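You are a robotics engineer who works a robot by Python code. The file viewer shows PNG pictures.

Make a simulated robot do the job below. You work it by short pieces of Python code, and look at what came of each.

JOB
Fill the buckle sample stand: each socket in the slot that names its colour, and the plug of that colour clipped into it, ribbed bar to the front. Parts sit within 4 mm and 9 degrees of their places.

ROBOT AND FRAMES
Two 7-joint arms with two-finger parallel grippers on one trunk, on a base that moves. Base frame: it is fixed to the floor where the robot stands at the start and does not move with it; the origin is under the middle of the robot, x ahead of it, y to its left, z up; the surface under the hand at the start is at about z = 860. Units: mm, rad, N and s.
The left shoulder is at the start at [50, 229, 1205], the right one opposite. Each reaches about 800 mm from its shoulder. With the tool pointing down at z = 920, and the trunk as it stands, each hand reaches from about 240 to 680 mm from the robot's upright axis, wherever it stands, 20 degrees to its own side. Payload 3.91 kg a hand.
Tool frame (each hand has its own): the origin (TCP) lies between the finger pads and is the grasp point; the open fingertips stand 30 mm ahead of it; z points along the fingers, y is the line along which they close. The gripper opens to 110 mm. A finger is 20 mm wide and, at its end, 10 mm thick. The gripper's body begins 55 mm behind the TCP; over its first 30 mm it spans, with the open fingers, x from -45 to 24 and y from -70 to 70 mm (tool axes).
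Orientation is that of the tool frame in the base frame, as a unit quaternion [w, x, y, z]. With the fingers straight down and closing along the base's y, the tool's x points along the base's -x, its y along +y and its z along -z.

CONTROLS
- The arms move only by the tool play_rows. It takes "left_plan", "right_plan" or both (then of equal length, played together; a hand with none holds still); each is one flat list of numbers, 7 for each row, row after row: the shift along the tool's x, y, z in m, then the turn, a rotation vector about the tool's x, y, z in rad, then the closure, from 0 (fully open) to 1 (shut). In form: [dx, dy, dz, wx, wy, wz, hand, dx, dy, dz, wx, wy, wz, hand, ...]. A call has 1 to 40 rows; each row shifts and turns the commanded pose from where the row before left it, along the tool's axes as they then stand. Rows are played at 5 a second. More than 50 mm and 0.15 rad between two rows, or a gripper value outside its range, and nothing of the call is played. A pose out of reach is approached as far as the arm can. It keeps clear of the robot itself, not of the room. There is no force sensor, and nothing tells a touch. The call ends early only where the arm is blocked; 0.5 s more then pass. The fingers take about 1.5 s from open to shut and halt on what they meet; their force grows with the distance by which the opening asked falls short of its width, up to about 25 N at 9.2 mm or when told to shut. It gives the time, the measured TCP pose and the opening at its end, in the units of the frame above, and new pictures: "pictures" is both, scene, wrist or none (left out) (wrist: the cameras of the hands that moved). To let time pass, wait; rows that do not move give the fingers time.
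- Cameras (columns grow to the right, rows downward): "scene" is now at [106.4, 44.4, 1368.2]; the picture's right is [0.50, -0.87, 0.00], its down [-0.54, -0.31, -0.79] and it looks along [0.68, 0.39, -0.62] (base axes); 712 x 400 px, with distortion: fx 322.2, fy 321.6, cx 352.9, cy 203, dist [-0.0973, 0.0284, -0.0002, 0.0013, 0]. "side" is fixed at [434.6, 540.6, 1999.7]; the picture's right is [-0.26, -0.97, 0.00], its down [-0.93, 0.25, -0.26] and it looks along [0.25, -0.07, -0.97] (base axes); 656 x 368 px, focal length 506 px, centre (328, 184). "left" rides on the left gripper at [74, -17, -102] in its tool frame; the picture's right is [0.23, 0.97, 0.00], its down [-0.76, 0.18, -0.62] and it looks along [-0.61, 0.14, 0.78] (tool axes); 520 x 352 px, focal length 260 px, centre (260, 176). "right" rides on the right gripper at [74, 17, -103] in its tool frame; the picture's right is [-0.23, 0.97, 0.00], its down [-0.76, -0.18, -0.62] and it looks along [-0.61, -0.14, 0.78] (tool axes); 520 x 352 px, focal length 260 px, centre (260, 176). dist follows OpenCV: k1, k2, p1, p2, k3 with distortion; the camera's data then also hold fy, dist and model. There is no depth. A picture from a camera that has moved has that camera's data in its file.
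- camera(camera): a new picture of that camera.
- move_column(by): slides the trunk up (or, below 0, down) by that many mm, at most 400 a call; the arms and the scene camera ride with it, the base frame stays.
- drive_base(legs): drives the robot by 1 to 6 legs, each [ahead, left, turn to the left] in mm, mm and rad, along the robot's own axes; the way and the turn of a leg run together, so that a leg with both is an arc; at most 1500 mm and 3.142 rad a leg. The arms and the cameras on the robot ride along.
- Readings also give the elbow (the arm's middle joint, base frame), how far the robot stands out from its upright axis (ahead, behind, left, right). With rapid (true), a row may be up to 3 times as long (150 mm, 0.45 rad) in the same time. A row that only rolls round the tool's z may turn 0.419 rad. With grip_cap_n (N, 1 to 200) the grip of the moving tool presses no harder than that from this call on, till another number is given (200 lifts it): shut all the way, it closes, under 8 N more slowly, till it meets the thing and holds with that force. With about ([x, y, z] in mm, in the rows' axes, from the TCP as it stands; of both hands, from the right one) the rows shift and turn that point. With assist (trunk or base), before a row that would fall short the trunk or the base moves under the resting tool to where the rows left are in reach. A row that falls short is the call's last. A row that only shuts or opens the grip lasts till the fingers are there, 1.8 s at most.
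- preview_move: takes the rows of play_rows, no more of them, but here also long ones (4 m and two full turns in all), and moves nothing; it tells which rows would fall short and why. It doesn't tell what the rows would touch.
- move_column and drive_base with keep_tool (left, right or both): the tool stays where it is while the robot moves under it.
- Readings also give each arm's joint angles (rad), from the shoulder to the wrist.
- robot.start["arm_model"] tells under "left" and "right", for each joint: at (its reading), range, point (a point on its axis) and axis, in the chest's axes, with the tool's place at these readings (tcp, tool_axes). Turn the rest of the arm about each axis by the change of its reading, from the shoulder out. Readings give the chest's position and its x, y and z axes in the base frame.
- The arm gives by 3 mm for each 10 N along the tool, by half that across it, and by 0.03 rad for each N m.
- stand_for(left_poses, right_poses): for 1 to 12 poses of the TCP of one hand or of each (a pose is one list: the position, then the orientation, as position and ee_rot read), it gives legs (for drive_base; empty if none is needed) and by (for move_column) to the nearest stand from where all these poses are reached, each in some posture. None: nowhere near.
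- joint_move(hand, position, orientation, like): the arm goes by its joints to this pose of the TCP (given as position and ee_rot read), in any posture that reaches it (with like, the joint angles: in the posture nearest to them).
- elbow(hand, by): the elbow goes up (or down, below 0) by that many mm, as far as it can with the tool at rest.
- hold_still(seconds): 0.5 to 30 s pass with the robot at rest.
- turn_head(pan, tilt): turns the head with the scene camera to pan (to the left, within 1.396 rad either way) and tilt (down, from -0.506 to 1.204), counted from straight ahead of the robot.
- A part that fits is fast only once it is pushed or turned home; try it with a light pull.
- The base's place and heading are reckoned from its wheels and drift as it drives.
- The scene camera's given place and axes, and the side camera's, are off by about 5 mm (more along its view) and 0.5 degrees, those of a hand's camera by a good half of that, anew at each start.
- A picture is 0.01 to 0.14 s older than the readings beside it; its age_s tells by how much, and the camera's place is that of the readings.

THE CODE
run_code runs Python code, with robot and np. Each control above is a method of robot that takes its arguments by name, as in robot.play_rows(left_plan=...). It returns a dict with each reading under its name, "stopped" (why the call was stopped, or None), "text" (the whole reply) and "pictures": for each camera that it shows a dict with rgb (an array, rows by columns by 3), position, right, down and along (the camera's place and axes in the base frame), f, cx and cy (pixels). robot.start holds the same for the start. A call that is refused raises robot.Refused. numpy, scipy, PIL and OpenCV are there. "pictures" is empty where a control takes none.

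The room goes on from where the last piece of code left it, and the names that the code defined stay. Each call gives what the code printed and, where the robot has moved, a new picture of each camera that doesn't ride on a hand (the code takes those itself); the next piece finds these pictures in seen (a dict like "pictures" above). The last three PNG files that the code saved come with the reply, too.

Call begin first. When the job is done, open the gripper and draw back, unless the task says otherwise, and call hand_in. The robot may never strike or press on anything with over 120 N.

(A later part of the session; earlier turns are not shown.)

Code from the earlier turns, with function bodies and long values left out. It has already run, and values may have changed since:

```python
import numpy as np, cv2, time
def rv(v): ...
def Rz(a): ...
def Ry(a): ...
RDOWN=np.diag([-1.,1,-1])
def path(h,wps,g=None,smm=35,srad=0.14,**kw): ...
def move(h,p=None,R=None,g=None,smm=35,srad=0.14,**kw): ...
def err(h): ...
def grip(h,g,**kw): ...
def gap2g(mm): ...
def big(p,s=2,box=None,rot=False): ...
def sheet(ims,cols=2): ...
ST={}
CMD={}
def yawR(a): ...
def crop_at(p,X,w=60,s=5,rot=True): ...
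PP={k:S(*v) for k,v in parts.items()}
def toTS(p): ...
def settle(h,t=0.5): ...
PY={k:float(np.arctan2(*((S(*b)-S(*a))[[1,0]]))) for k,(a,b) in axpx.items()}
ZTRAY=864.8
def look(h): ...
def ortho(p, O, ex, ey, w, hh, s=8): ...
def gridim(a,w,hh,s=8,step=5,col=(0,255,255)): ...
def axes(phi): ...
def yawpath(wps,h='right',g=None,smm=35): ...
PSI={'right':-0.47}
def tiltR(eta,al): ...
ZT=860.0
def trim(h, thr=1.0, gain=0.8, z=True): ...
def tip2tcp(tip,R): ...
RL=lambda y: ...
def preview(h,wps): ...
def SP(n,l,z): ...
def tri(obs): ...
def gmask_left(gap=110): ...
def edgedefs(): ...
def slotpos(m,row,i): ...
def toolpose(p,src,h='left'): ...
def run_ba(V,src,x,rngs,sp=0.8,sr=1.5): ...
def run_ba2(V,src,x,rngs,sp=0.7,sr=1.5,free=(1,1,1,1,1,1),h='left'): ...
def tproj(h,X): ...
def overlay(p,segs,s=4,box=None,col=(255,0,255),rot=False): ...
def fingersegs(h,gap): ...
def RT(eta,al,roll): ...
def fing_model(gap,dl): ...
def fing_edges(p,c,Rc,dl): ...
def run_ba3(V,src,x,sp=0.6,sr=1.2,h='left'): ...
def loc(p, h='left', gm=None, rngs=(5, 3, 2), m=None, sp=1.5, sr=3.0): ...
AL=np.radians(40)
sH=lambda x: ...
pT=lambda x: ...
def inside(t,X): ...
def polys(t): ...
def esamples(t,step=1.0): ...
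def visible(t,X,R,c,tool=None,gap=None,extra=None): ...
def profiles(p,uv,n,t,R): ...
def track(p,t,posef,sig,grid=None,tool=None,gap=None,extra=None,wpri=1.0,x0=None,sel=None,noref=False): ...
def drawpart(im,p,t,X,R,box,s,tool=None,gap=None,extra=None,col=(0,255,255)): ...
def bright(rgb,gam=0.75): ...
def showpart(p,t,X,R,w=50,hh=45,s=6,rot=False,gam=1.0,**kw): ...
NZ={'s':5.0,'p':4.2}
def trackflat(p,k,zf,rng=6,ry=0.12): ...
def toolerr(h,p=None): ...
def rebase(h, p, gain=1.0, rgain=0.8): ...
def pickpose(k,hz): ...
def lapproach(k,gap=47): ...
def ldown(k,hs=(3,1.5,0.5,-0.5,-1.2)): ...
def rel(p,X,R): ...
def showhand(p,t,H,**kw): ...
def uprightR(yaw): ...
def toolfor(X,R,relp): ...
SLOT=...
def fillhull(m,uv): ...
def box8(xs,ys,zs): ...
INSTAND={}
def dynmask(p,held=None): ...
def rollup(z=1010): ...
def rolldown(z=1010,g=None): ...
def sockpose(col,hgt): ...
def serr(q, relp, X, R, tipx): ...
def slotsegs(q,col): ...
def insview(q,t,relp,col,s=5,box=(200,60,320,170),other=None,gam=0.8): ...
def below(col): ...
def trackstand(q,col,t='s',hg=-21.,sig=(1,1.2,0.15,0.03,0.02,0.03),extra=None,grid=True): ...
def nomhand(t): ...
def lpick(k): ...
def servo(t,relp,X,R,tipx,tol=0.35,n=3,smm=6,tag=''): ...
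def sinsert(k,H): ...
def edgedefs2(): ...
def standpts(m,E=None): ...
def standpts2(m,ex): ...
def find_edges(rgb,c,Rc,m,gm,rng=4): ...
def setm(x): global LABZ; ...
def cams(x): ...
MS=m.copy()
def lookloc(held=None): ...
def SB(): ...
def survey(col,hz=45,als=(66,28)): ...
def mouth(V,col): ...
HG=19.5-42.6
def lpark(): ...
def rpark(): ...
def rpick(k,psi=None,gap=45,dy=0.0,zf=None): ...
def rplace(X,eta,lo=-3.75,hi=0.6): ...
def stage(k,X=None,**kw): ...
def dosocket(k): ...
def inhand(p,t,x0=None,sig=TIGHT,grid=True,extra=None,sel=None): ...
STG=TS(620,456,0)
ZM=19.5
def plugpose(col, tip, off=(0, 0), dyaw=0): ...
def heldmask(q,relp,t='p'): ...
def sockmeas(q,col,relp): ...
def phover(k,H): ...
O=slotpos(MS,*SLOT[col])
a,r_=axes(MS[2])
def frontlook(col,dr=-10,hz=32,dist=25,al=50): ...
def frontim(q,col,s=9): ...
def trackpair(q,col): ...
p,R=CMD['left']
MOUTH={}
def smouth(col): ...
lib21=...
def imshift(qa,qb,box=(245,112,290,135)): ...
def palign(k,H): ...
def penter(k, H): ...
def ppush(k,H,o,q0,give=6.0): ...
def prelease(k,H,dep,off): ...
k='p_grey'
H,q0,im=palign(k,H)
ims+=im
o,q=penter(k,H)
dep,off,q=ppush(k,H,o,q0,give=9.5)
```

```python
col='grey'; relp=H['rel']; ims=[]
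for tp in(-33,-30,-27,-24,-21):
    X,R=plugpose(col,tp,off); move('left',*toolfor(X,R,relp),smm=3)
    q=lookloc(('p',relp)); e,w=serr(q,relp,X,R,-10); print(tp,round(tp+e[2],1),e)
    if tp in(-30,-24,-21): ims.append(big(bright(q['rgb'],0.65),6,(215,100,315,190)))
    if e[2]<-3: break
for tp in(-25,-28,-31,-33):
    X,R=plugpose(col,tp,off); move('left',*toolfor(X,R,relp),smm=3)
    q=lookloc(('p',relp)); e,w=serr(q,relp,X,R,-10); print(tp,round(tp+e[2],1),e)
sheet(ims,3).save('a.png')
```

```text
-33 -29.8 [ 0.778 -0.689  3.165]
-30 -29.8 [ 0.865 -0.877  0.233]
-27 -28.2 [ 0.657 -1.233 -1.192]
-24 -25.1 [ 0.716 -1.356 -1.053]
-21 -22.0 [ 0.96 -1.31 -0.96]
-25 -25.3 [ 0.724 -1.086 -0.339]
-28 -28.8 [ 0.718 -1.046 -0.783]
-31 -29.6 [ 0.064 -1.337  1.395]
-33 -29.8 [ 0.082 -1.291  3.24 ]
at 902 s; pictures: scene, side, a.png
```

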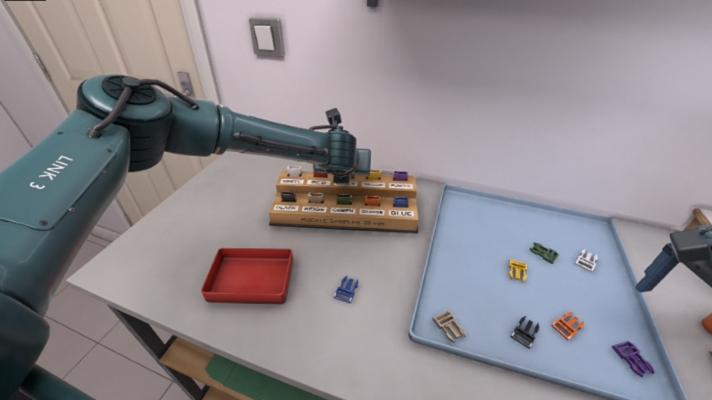

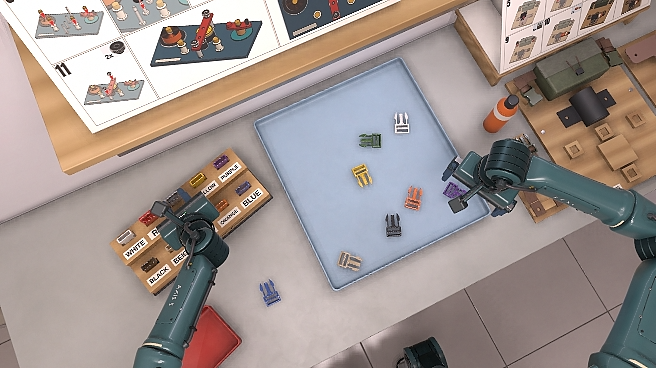

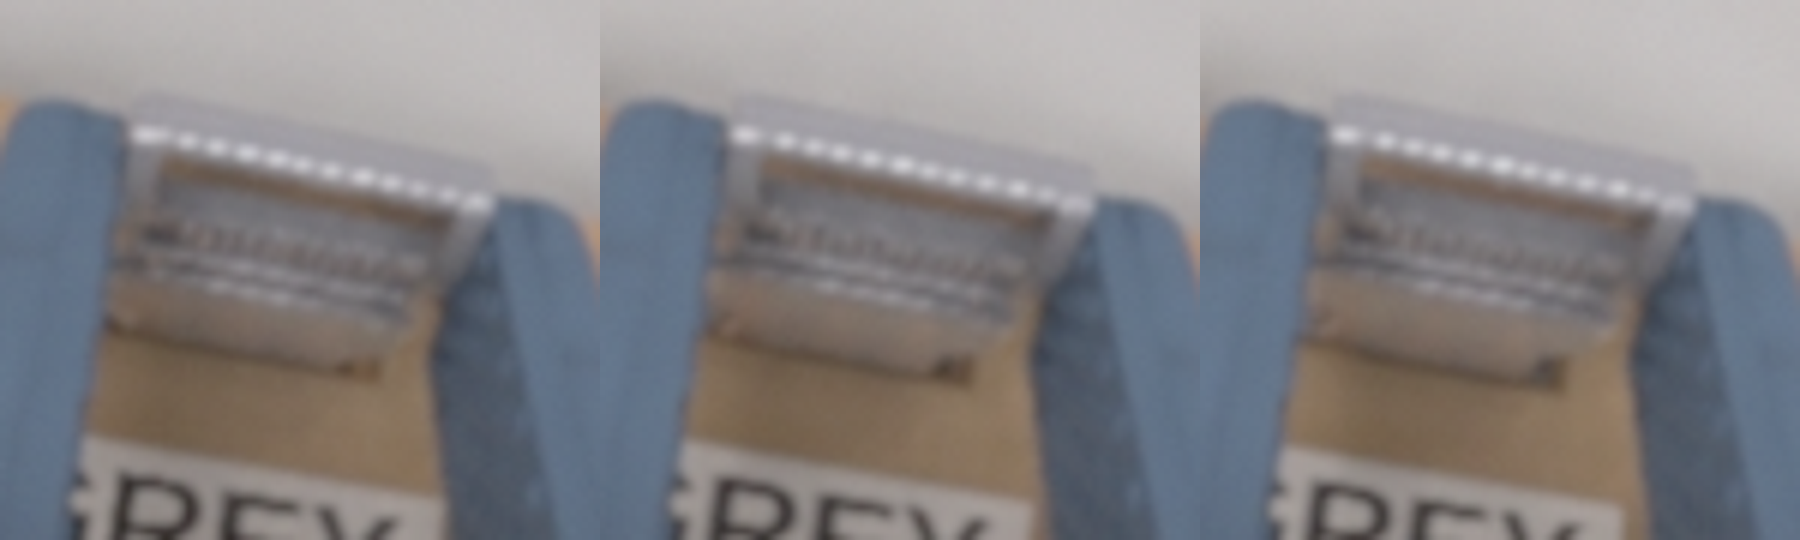

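```python
q=prelease('p_grey',H,-29.8,np.array([0.2,1.0]))
def doplug(k,staged=False,**kw):
    global H,o,dep,off,q0
    lpark(); ims=[] if staged else stage(k,**kw)
    rolldown(g=gap2g(62)); H,im=lpick(k); ims+=im[::2]; rollup(); sheet(ims,4).save('a.png')
    H,q0,im=palign(k,H); ims+=im; sheet([i.resize((450,405)) for i in ims],4).save('a.png')
    o,q=penter(k,H); ims.append(big(bright(q['rgb']),5,(215,100,315,190)))
    dep,off,q=ppush(k,H,o,q0,give=7.0); ims.append(big(bright(q['rgb']),5,(215,100,315,190)))
    sheet([i.resize((450,405)) for i in ims],4).save('a.png')
    if dep>-26.5: raise RuntimeError('not home')
    e,w=serr(q,H['rel'],*plugpose(k[2:],-30.7),10)
    q=prelease(k,H,dep,off-np.clip(e[:2]-[0,0],-1,1)*0.6); ims.append(big(bright(q['rgb']),5,(205,115,305,205)))
    sheet([i.resize((450,405)) for i in ims],4).save('a.png')
doplug('p_yellow')
```

```text
eased [ 0.556 -0.785  0.957] [ 0.002 -0.002  0.002]
p_yellow shift [0.987 0.143] q 0.72 psi -2.97 err [ 0.554  1.152 -1.8  ] gap 32.4
placed p_yellow [ 0.385 -0.871  0.4  ] [-0.936 -0.148  0.   ] -0.02 0.75
p_yellow seen [-1.484 -0.031  0.   ] -0.005 q 0.74
p_yellow down [1.7, 0.1, 0.3] gap 32.1 before [-0.071  0.283 -0.001 -0.002 -0.003 -0.004] 0.67 after [-0.75   0.065  0.002  0.002 -0.     0.014] 0.55
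  at 25 [-1.235 -0.3   -0.034] [ 0.001 -0.003  0.001] tries 1 n 77
  hand [-2.453 -0.067  0.029 -0.003  0.004  0.01 ] 0.66
  at 10 [ 0.793 -0.379 -1.029] [-0.004  0.002  0.006] tries 1 n 78
  at 4.5 [ 0.277 -0.119  0.805] [-0.004  0.002  0.006] tries 1 n 78
  enter 0 [(1.5, 0.9, 0.5), (-1.0, -1.7, -0.0), (-3.5, -4.4, 0.0), (-6.0, -6.6, 0.0), (-8.5, -8.3, -0.1), (-11.0, -9.9, -0.6)]
  push [(-14.0, -11.3), (-17.0, -16.6), (-20.0, -19.8), (-23.0, -22.0), (-26.0, -24.9), (-29.0, -27.8), (-31.0, -29.9), (-33.0, -30.0), (-35.0, -30.0), (-37.0, -30.1), (-39.0, -30.3)] e [0.026 0.171 8.742] [ 0.021 -0.001 -0.   ] slip px [-4.284 -1.306]
  eased [-0.504 -0.171  0.593] [ 0.011 -0.001 -0.002]
at 967 s; pictures: scene, side, a.png
```

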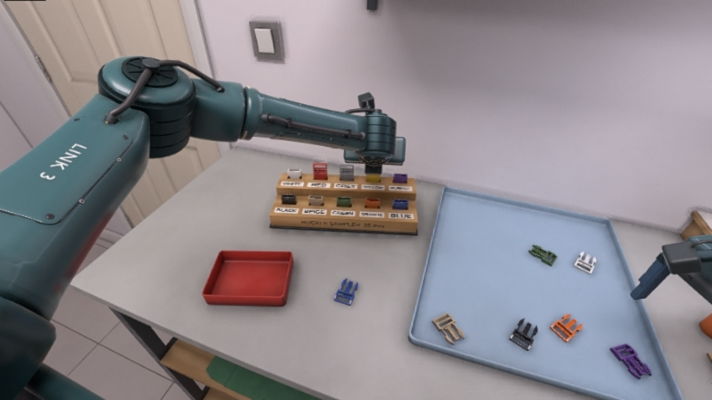

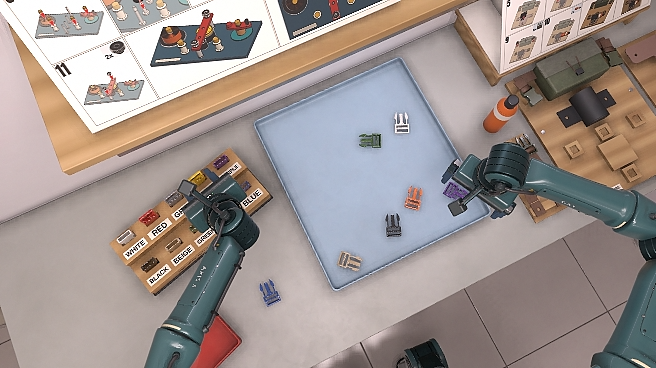

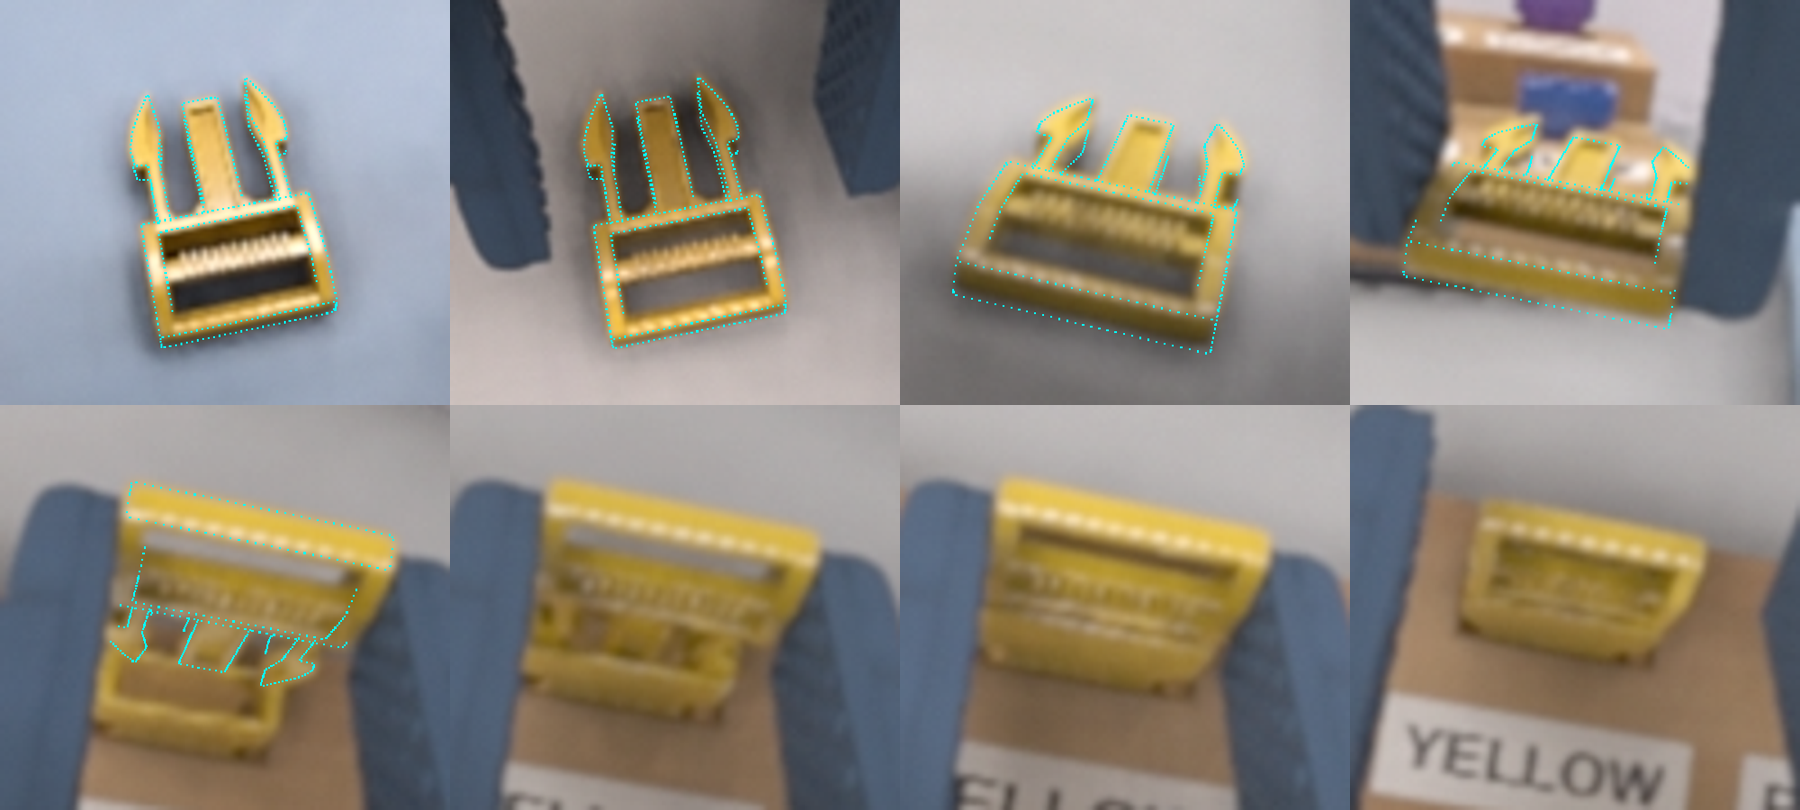

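```python
doplug('p_purple')
```

```text
p_purple shift [0.044 0.658] q 0.71 psi -2.38 err [ 0.032 -0.395  1.4  ] gap 32.2
placed p_purple [ 0.185 -0.571  2.1  ] [0.302 0.092 0.   ] -0.007 0.63
p_purple seen [-0.441 -0.215  0.   ] -0.016 q 0.65
p_purple down [2.6, 1.1, -0.7] gap 32.2 before [-1.974 -0.407  0.021 -0.     0.003  0.01 ] 0.61 after [-2.32   0.122 -0.002 -0.    -0.001 -0.006] 0.56
  at 25 [0.788 1.787 2.276] [ 0.002  0.001 -0.004] tries 1 n 76
  hand [-3.797 -0.035  0.01  -0.001 -0.001  0.002] 0.66
  at 10 [ 0.843 -0.394 -0.534] [-0.     0.003  0.004] tries 1 n 69
  at 4.5 [ 0.403 -0.608  0.608] [-0.001  0.002 -0.004] tries 4 n 67
  enter 0 [(1.5, 1.3, 0.7), (-1.0, -1.0, 0.8), (-3.5, -3.6, 0.7), (-6.0, -5.2, 0.9), (-8.5, -8.1, 0.7), (-11.0, -9.6, 0.7)]
  push [(-14.0, -11.2), (-17.0, -15.8), (-20.0, -19.5), (-23.0, -23.0), (-26.0, -25.7), (-29.0, -28.3), (-31.0, -29.7), (-33.0, -29.6), (-35.0, -30.0), (-37.0, -30.0), (-39.0, -30.2)] e [-0.103  1.302  8.815] [ 0.023 -0.002 -0.002] slip px [ 0.596 -0.197]
  eased [-0.2    0.446  0.749] [ 0.012 -0.    -0.001]
at 1027 s; pictures: scene, side, a.png
```

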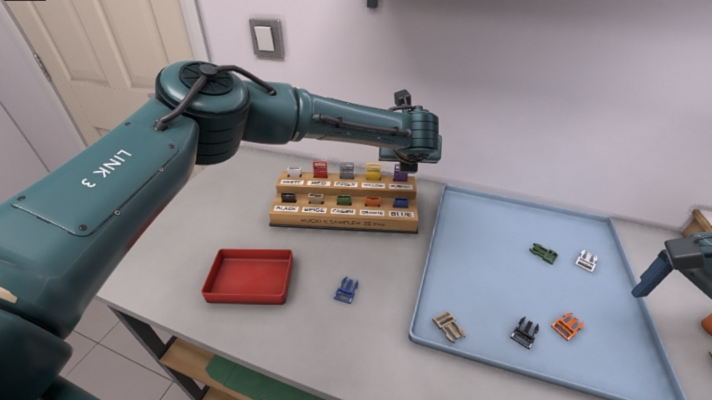

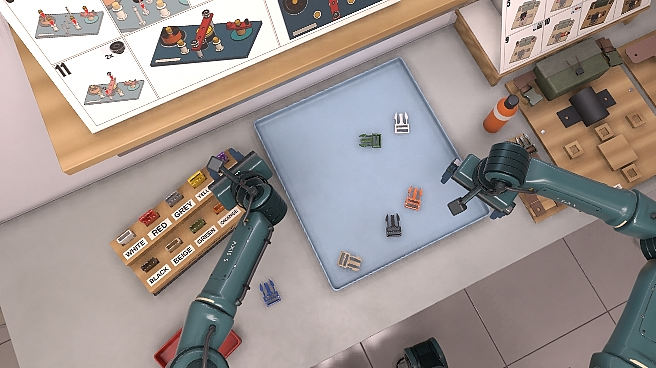

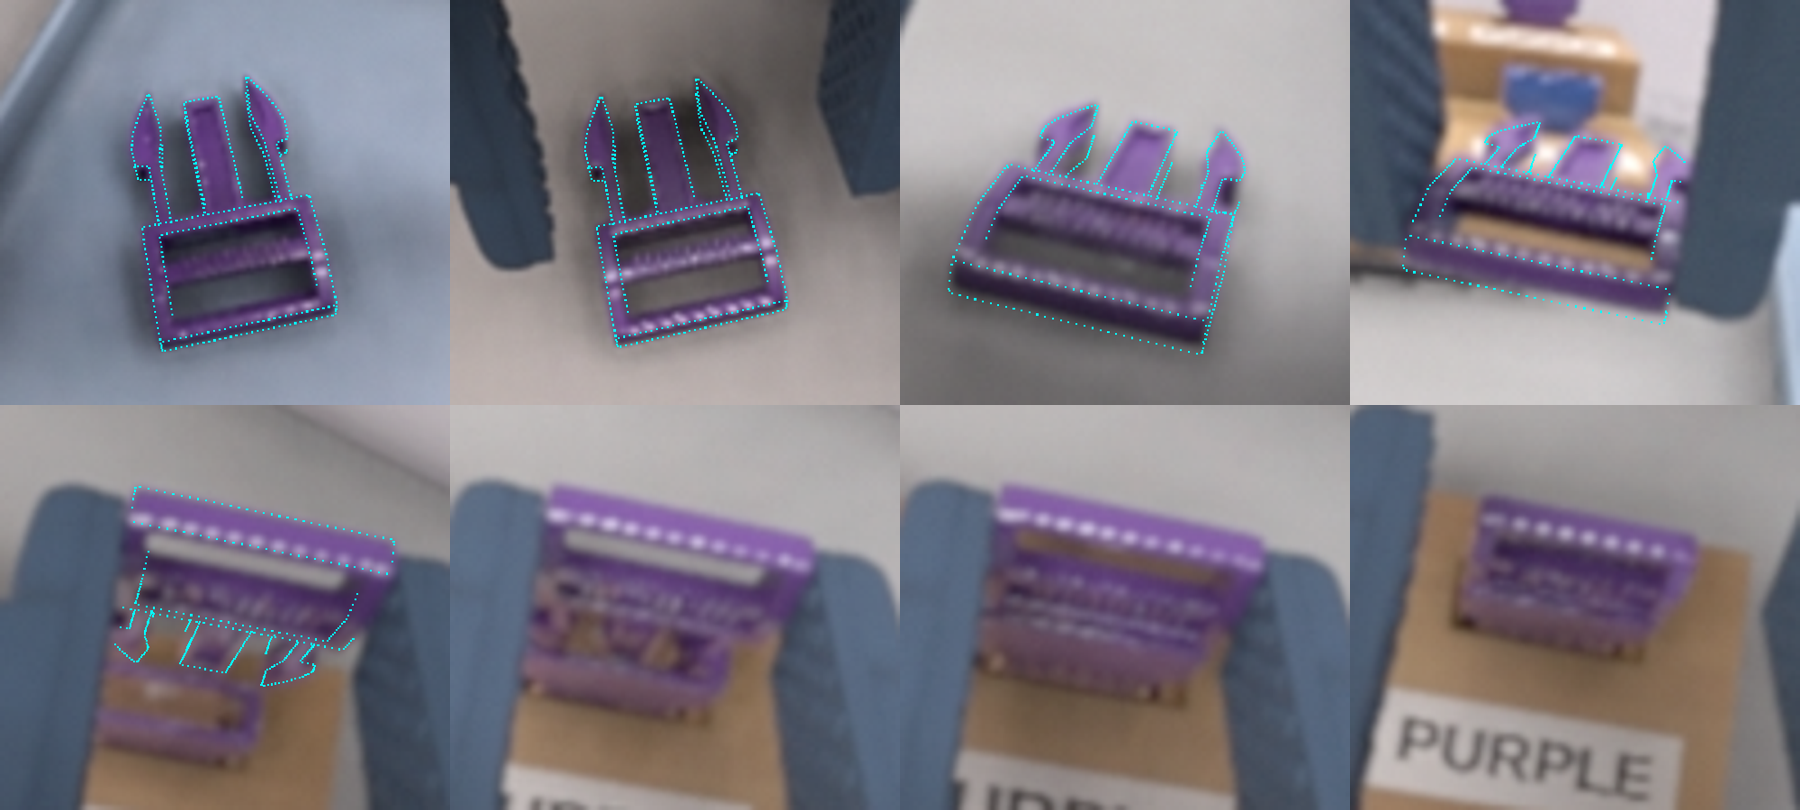

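```python
lib22=r'''
def leanpose(X,phi,psi,le,hz,zf,go=19.0):
    R=Rz(psi)@Ry(le)@RDOWN; ap=np.array(X,float)+axes(phi)[0]*go; ap[2]=zf+hz
    return ap-R@np.array([-10,0,30.]),R
def stagelean(k,le):
    psi=[y for y in PY[k]+2*np.pi*np.arange(-2,2) if -3.9<y<-0.5][0]; L=lambda hz:leanpose(PP[k],PY[k],psi,le,hz,ZTRAY)
    yawpath([([680,250,1000],psi)],g=0.0)
    path('right',[L(75),L(40)]); P=look('right'); rebase('right',P); X,y,q=trackflat(P,k,ZTRAY,8,0.14)
    ims=[showpart(P,k[0],X,Rz(y),62,56,4)]
    if q<0.45: ims[0].save('a.png'); raise RuntimeError('not found')
    print(k,X-PP[k],y-PY[k],q); psi+=y-PY[k]; PP[k],PY[k]=X,y
    grip('right',gap2g(45)); move('right',*L(15),smm=12); rebase('right',look('right'),0.7,0.4)
    move('right',*L(1.0),smm=5); print(err('right'),ST['right_joint angles'],ST['chest position']); grip('right',1.0); gp=ST['right_finger_gap']; print('gap',gp)
    path('right',[(*L(15),8),L(75)])
    if not 31<gp<33.5: raise RuntimeError('odd grip')
    phi=0.2+np.pi; ps2=phi-2*np.pi; M=lambda hz:leanpose(STG,phi,ps2,le,hz,ZT)
    path('right',[M(75),M(16)]); rebase('right',look('right'),0.9,0.6); move('right',*M(1.3),smm=4); print(err('right'))
    grip('right',gap2g(45)); path('right',[(*M(18),8),M(40)])
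    PP[k]=np.array([STG[0],STG[1],ZT+NZ[k[0]]]); PY[k]=phi
    P=look('right'); X,y,q=trackflat(P,k,ZT,5); print('placed',X-PP[k],y-phi,q); ims.append(showpart(P,k[0],X,Rz(y),62,56,4))
    p=CMD['right'][0]; move('right',[p[0]+10,p[1]-50,985],yawR(ps2)); PSI['right']=ps2; rpark()
    return ims
'''
open('lib22.py','w').write(lib22); exec(lib22)
for k,le in(('p_white',0.52),('p_green',0.65)):
    psi=[y for y in PY[k]+2*np.pi*np.arange(-2,2) if -3.9<y<-0.5][0]
    wps=[([680,250,1000],yawR((psi-0.9)/2)),([680,250,1000],yawR(psi)),leanpose(PP[k],PY[k],psi,le,75,ZTRAY),leanpose(PP[k],PY[k],psi,le,1,ZTRAY)]
    print(k,psi,toTS(PP[k]),preview('right',wps))
lpark(); ims=stagelean('p_white',0.52); sheet(ims).save('a.png')
```

```text
p_white -3.3552259639840734 [854.65   86.173 867.2  ] ('every row is in reach', 25)
p_green -1.8332612052317658 [845.505 174.324 867.2  ] ('every row is in reach', 16)
p_white [0.016 3.152 1.8  ] 0.013456094011965458 0.8520055787853207
(array([ 0.855, -2.167,  1.497]), array([-0.002,  0.002, -0.001])) [1.269, 0.545, -1.518, 1.068, -2.222, 1.082, 1.11] [95.5, 391.5, 1211.9]
gap 32.1
(array([ 0.699, -0.94 , -0.803]), array([-0.003, -0.003,  0.006]))
placed [-0.236 -1.228  0.   ] -2.8137952169160485e-05 0.8389043468220313
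at 1053 s; pictures: scene, side, a.png
```

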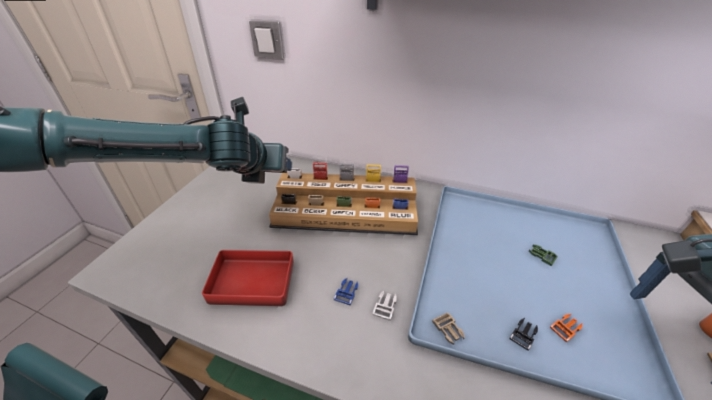

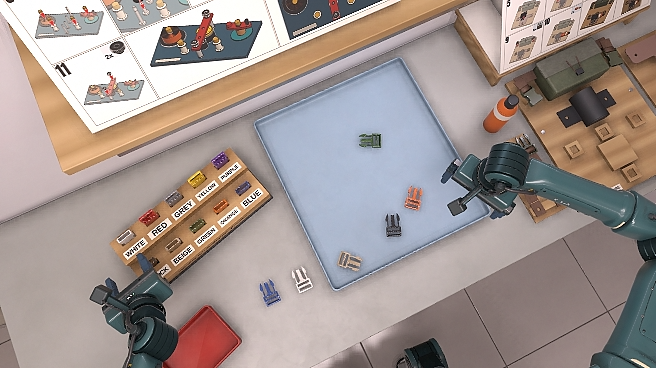

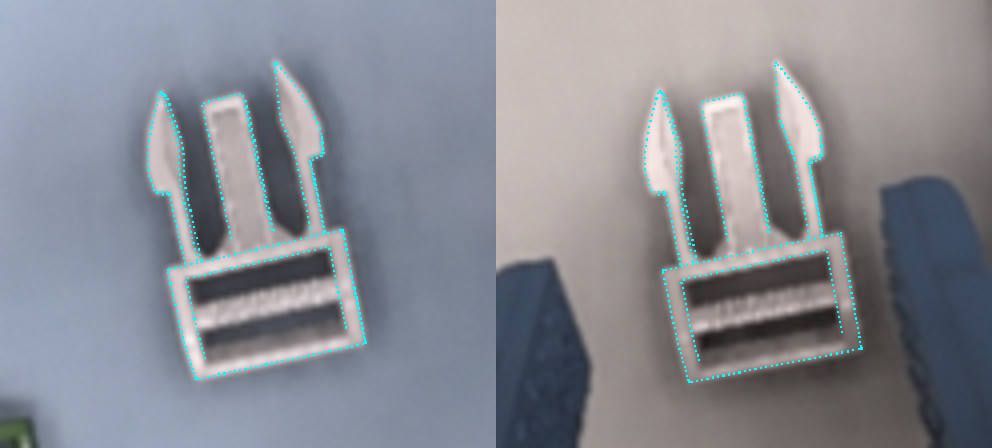

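```python
smouth('white').save('b.png')
doplug('p_white',staged=True)
```

```text
white mouth [ 0.735  2.42   0.01  -0.012 -0.016 -0.01 ] 0.65 [(1.1, 0.49), (1.1, 0.5), (2.4, 0.64), (1.2, 0.49), (2.4, 0.65)]
p_white seen [-3.807 -0.569  0.   ] 0.007 q 0.71
p_white down [3.4, 0.3, -0.2] gap 32.2 before [-1.048  0.254 -0.003 -0.003 -0.    -0.003] 0.64 after [-3.465  0.004  0.023 -0.003  0.003  0.01 ] 0.53
  at 25 [-2.651  0.469  2.002] [-0.001 -0.003  0.008] tries 1 n 75
  hand [-3.125  0.001  0.018 -0.003  0.001  0.005] 0.7
  at 10 [-0.229 -0.295  0.535] [0.001 0.    0.001] tries 1 n 79
  at 4.5 [-0.357 -0.009 -0.024] [0.    0.    0.001] tries 4 n 77
  enter 0 [(1.5, 1.7, 0.3), (-1.0, -1.5, -0.3), (-3.5, -3.8, -1.6), (-6.0, -6.5, -0.4), (-8.5, -7.9, -0.1), (-11.0, -9.5, -0.4)]
  push [(-14.0, -11.3), (-17.0, -15.4), (-20.0, -18.4), (-23.0, -21.7), (-26.0, -25.4), (-29.0, -28.2), (-31.0, -29.7), (-33.0, -30.1), (-35.0, -30.0), (-37.0, -30.4), (-39.0, -30.1)] e [-0.52  0.27  8.85] [ 0.02  -0.001  0.005] slip px [-4.017 -1.136]
  eased [0.172 0.179 0.817] [ 0.007 -0.     0.004]
at 1096 s; pictures: scene, side, b.png, a.png
```

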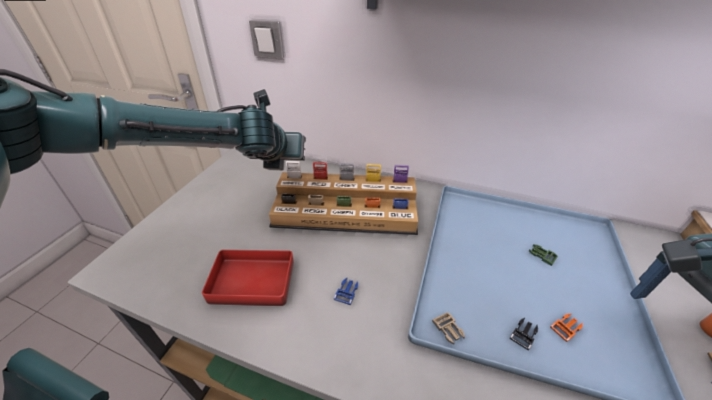

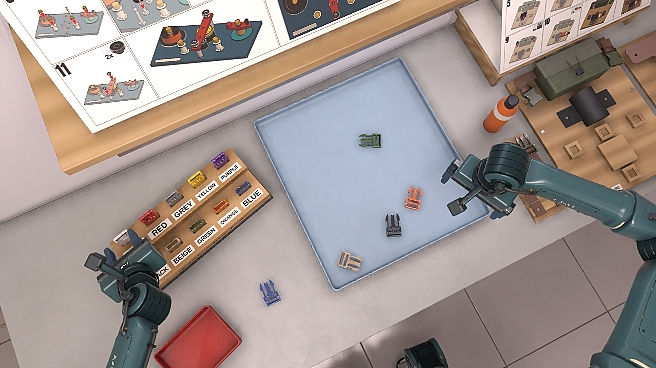

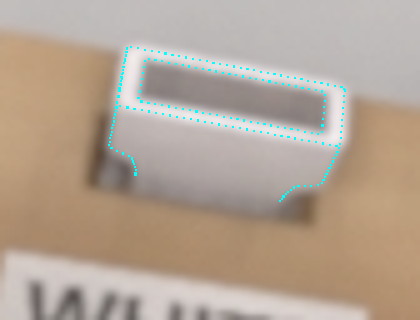

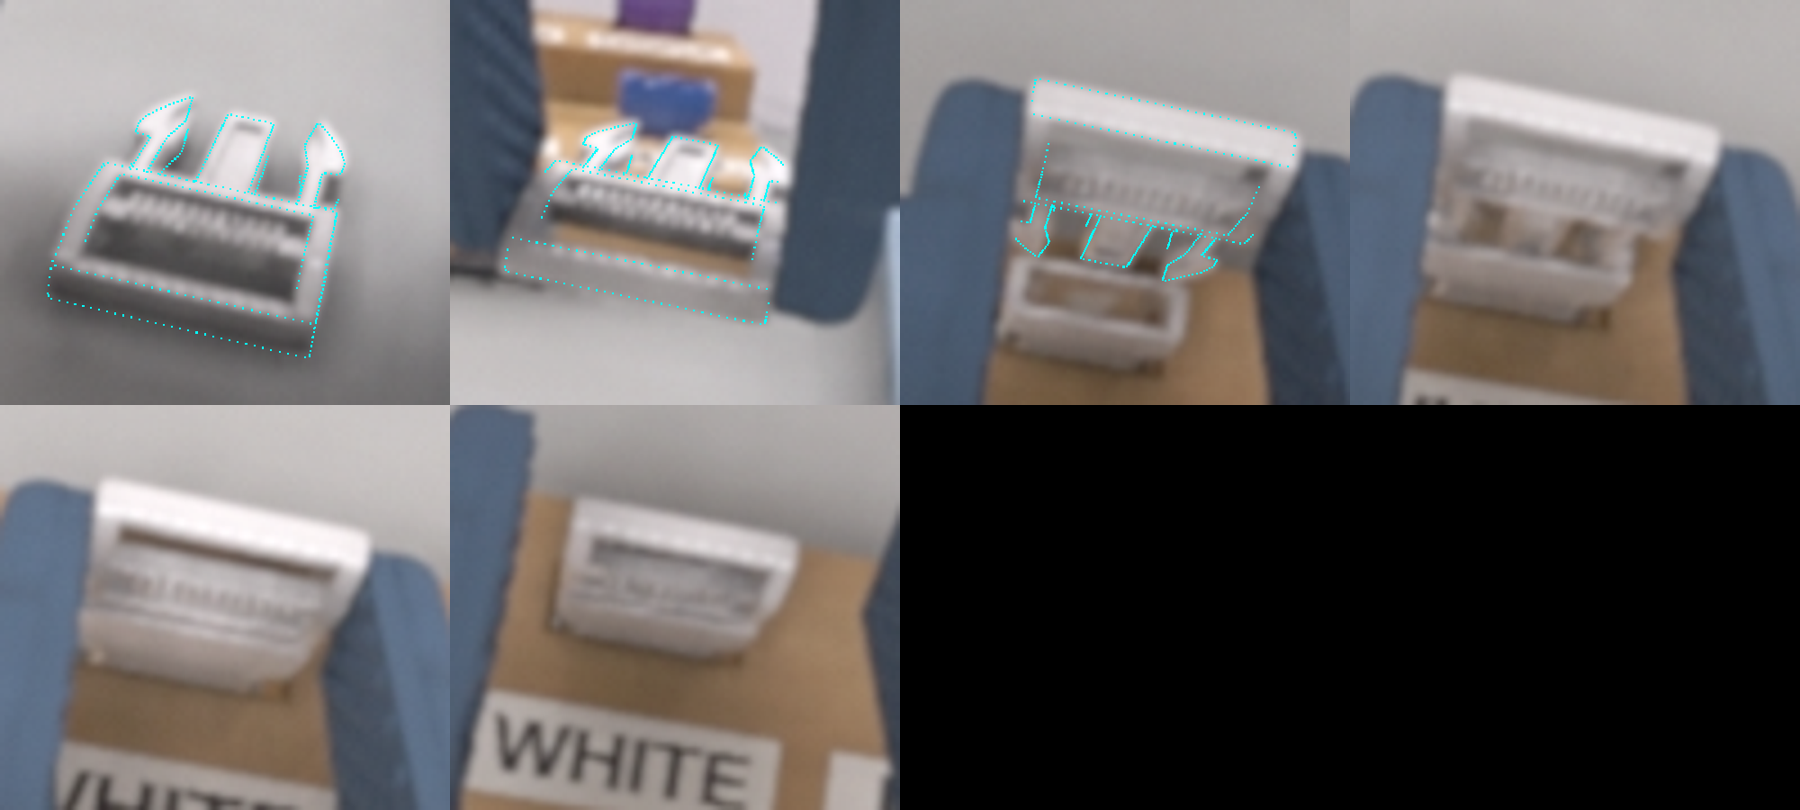

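```python
lpark(); rolldown(g=0.0)
ims=[];FV={}
for c_ in('white','red','grey','yellow','purple'):
    q=frontlook(c_,dist=32); FV[c_]=q; oo=trackpair(q,c_); print(c_,'plug r,z,roll',oo[1][0][[0,2,4]],round(oo[1][1],2)); ims.append(frontim(q,c_,7))
sheet(ims,5).save('b.png')
p,R=CMD['left']; move('left',p+[0,0,40]-SB()[:,1]*25,R); rollup()
ims=[smouth(c_) for c_ in('blue','orange','green','beige','black')]
sheet([i.resize((378,288)) for i in ims],5).save('a.png')
```

```text
white plug r,z,roll [-0.182  0.151 -0.001] 0.6
red plug r,z,roll [ 0.874  0.765 -0.012] 0.7
grey plug r,z,roll [0.467 0.606 0.003] 0.71
yellow plug r,z,roll [-0.491  0.319  0.   ] 0.7
purple plug r,z,roll [ 0.075  0.674 -0.005] 0.71
blue mouth [-0.969  0.088  0.01   0.029 -0.006 -0.002] 0.71 [(0.1, 0.7), (0.1, 0.71), (0.1, 0.7), (0.1, 0.7), (0.1, 0.7)]
orange mouth [ 0.504  0.012  0.003  0.034 -0.01  -0.008] 0.68 [(0.1, 0.68), (0.1, 0.68), (0.1, 0.68), (0.1, 0.68), (0.0, 0.68)]
green mouth [-0.286  0.717  0.005  0.021  0.002  0.009] 0.65 [(0.7, 0.65), (0.7, 0.64), (0.7, 0.65), (0.7, 0.65), (0.7, 0.64)]
beige mouth [-0.818  0.906  0.011  0.05  -0.004 -0.001] 0.65 [(0.8, 0.54), (0.9, 0.65), (0.9, 0.65), (0.8, 0.65), (0.8, 0.65)]
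black mouth [0.378 0.618 0.01  0.029 0.005 0.003] 0.67 [(0.6, 0.66), (0.7, 0.66), (0.7, 0.66), (0.6, 0.66), (0.6, 0.67)]
at 1131 s; pictures: scene, side, b.png, a.png
```

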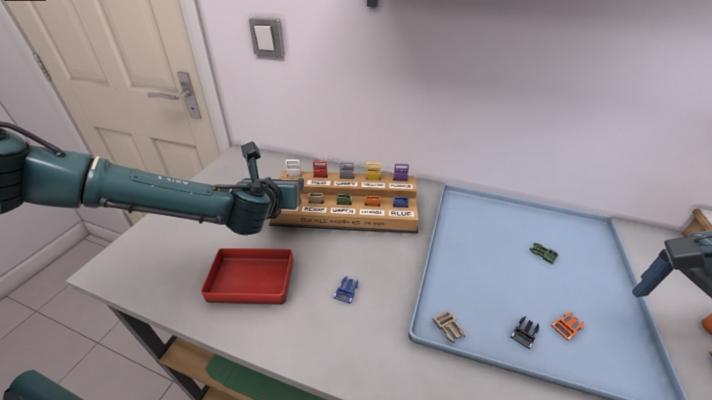

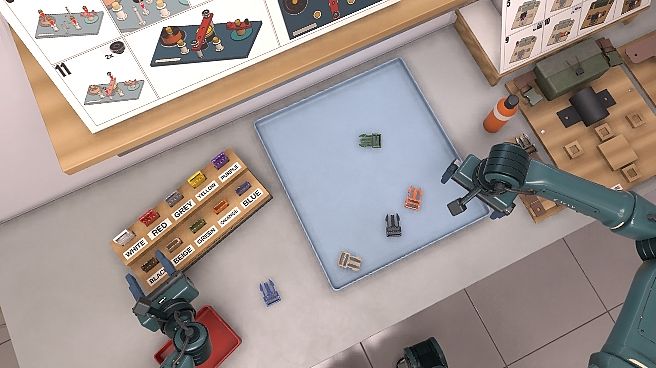

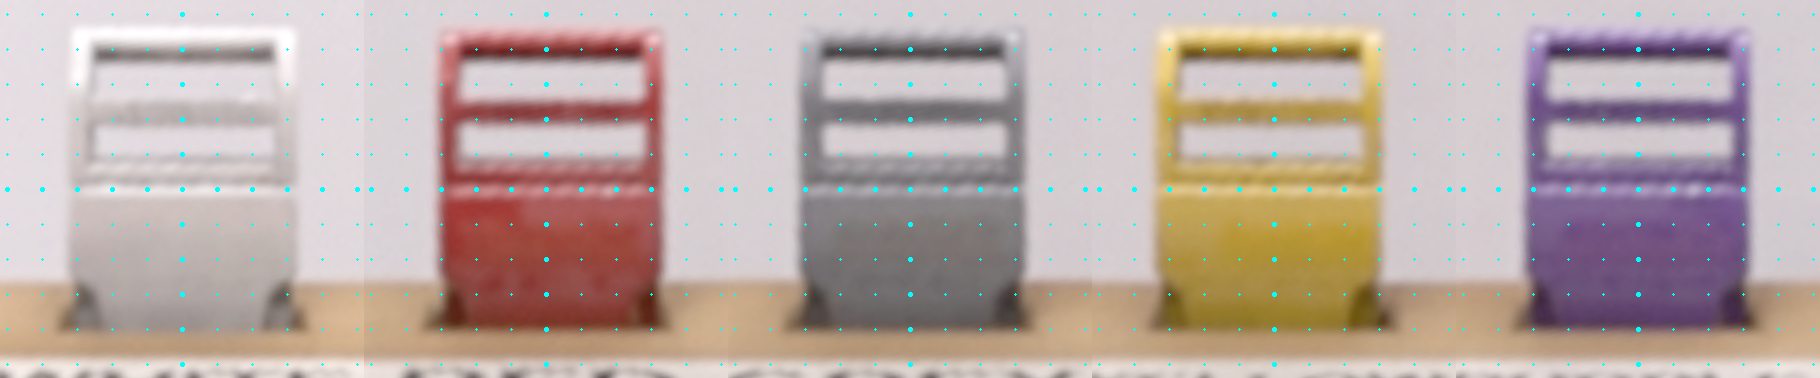

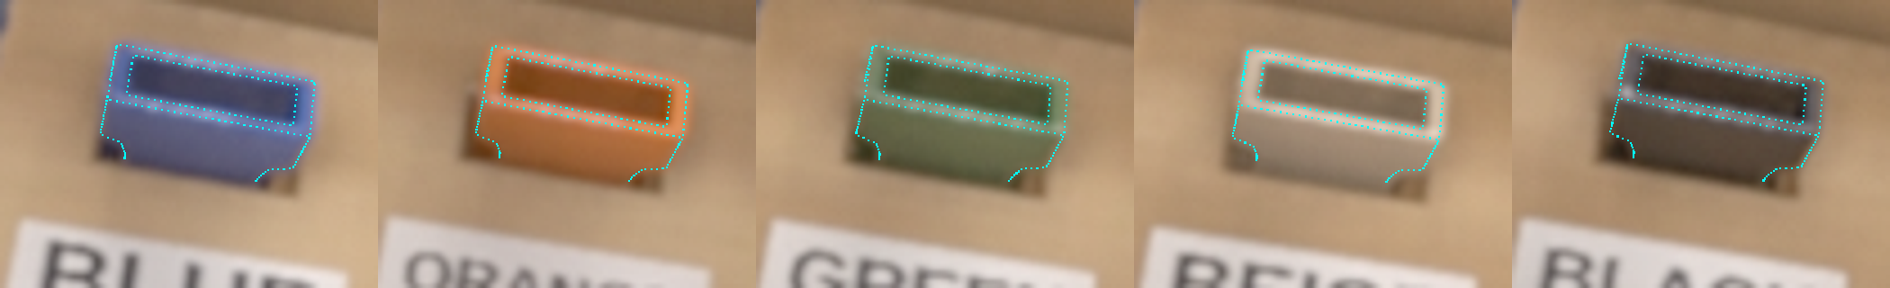

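```python
doplug('p_blue',staged=True)
```

```text
p_blue seen [-1.8 -0.6  1.8] -0.02 q 0.67
p_blue down [3.6, 2.0, 1.7] gap 32.1 before [ 1.658  0.039 -0.    -0.002  0.002  0.008] 0.67 after [ 1.528  0.248 -0.019  0.002  0.001 -0.005] 0.6
  at 25 [ 3.178 -0.121  0.248] [-0.003 -0.002  0.002] tries 1 n 147
  hand [ 0.268  0.091 -0.022  0.    -0.005 -0.01 ] 0.64
  at 10 [-0.343 -0.13   0.689] [ 0.002  0.003 -0.   ] tries 1 n 150
  at 4.5 [-0.168 -0.573  0.045] [-0.003 -0.004 -0.   ] tries 4 n 146
  enter 0 [(1.5, 3.1, -0.1), (-1.0, 2.8, 0.4)]
  at retry [-0.558 -0.275  0.2  ] [-0.002 -0.002  0.   ] tries 1 n 147
  enter 0.8 [(1.5, 3.0, 0.8), (-1.0, 2.6, 1.2)]
  at retry [ 0.496 -0.49   0.425] [ 0.001 -0.002 -0.001] tries 3 n 148
  enter -0.8 [(1.5, 3.0, 0.8), (-1.0, -0.3, -0.1), (-3.5, -3.0, -0.0), (-6.0, -5.3, -0.4), (-8.5, -7.3, -0.6), (-11.0, -8.1, -0.0)]
  push [(-14.0, -13.0), (-17.0, -15.1), (-20.0, -18.3), (-23.0, -21.7), (-26.0, -24.4), (-29.0, -27.4), (-31.0, -27.5), (-33.0, -27.6), (-35.0, -27.6)] e [-0.173 -0.526  7.398] [ 0.015 -0.    -0.001] slip px [2.45 0.81]
  eased [-0.56  -0.247  3.349] [ 0.004 -0.    -0.003]
at 1175 s; pictures: scene, side, a.png
```

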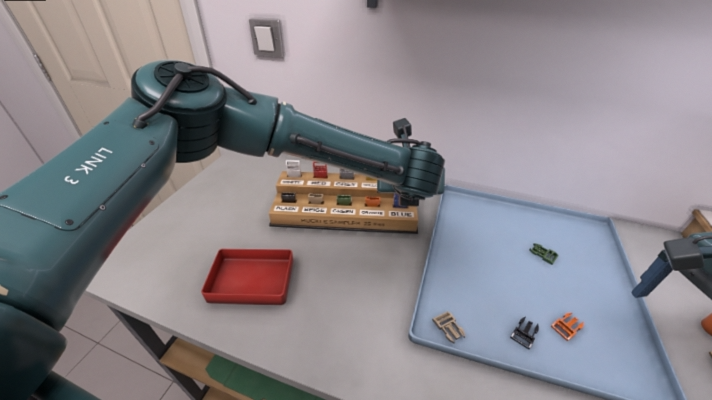

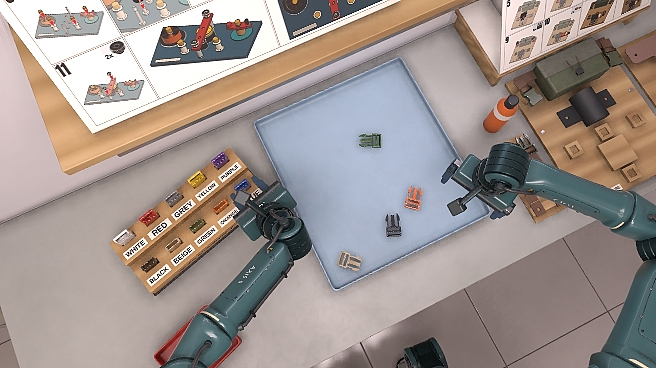

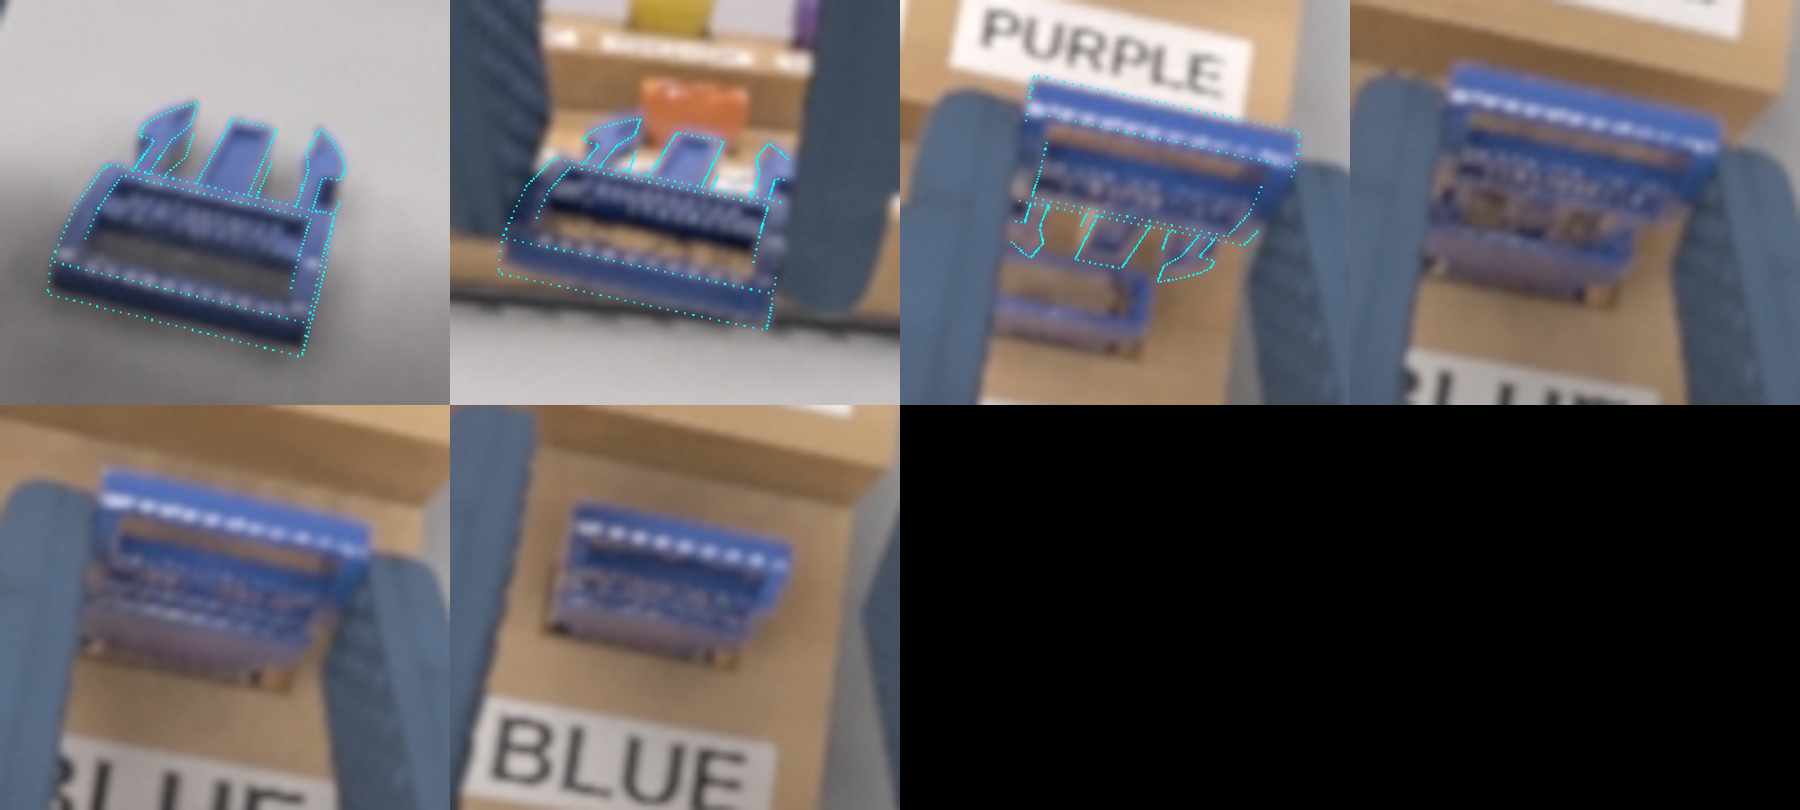

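```python
def ldown(k,hs=None):
    log=[]
    for hz in (3,0.5,-1.6,-2.8,-3.8):
        move('left',*pickpose(k,hz),smm=4); pt,Rt=look('left')['tool']; z=float((pt+Rt@[10,0,30])[2]-ZT); log.append(round(z,1))
        if hz<-1 and z<0.6: break
    return log
doplug('p_orange')
```

```text
p_orange shift [-0.486  1.268] q 0.74 psi -0.49 err [-0.539 -1.364  1.7  ] gap 32.4
placed p_orange [1.085 0.729 1.4  ] [1.653 0.493 0.   ] -0.001 0.75
p_orange seen [1.454 0.939 0.   ] 0.0 q 0.71
p_orange down [2.4, 1.3, -0.1] gap 32.2 before [ 0.437 -0.074  0.017 -0.002  0.001  0.003] 0.66 after [ 0.314  0.011 -0.001 -0.     0.    -0.001] 0.58
  at 25 [-0.156  0.301 -2.134] [-0.    -0.004  0.004] tries 1 n 173
  hand [-1.159 -0.087  0.021 -0.004  0.001  0.002] 0.65
  at 10 [-0.61  -0.058  0.492] [-0.001  0.002  0.001] tries 1 n 177
  at 4.5 [-0.362  0.676 -0.244] [-0.003  0.002  0.001] tries 4 n 175
  enter 0 [(1.5, 1.9, -0.1), (-1.0, -0.9, 0.0), (-3.5, -3.5, -0.1), (-6.0, -5.3, 0.3), (-8.5, -7.8, 0.0), (-11.0, -9.7, -0.0)]
  push [(-14.0, -11.4), (-17.0, -15.7), (-20.0, -19.9), (-23.0, -22.4), (-26.0, -24.4), (-29.0, -27.6), (-31.0, -29.4), (-33.0, -29.6), (-35.0, -29.7), (-37.0, -29.8)] e [1.161 0.215 7.239] [ 0.017 -0.004  0.006] slip px [nan nan]
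  eased [0.758 0.312 1.157] [ 0.006 -0.007  0.004]
at 1231 s; pictures: scene, side, a.png
```

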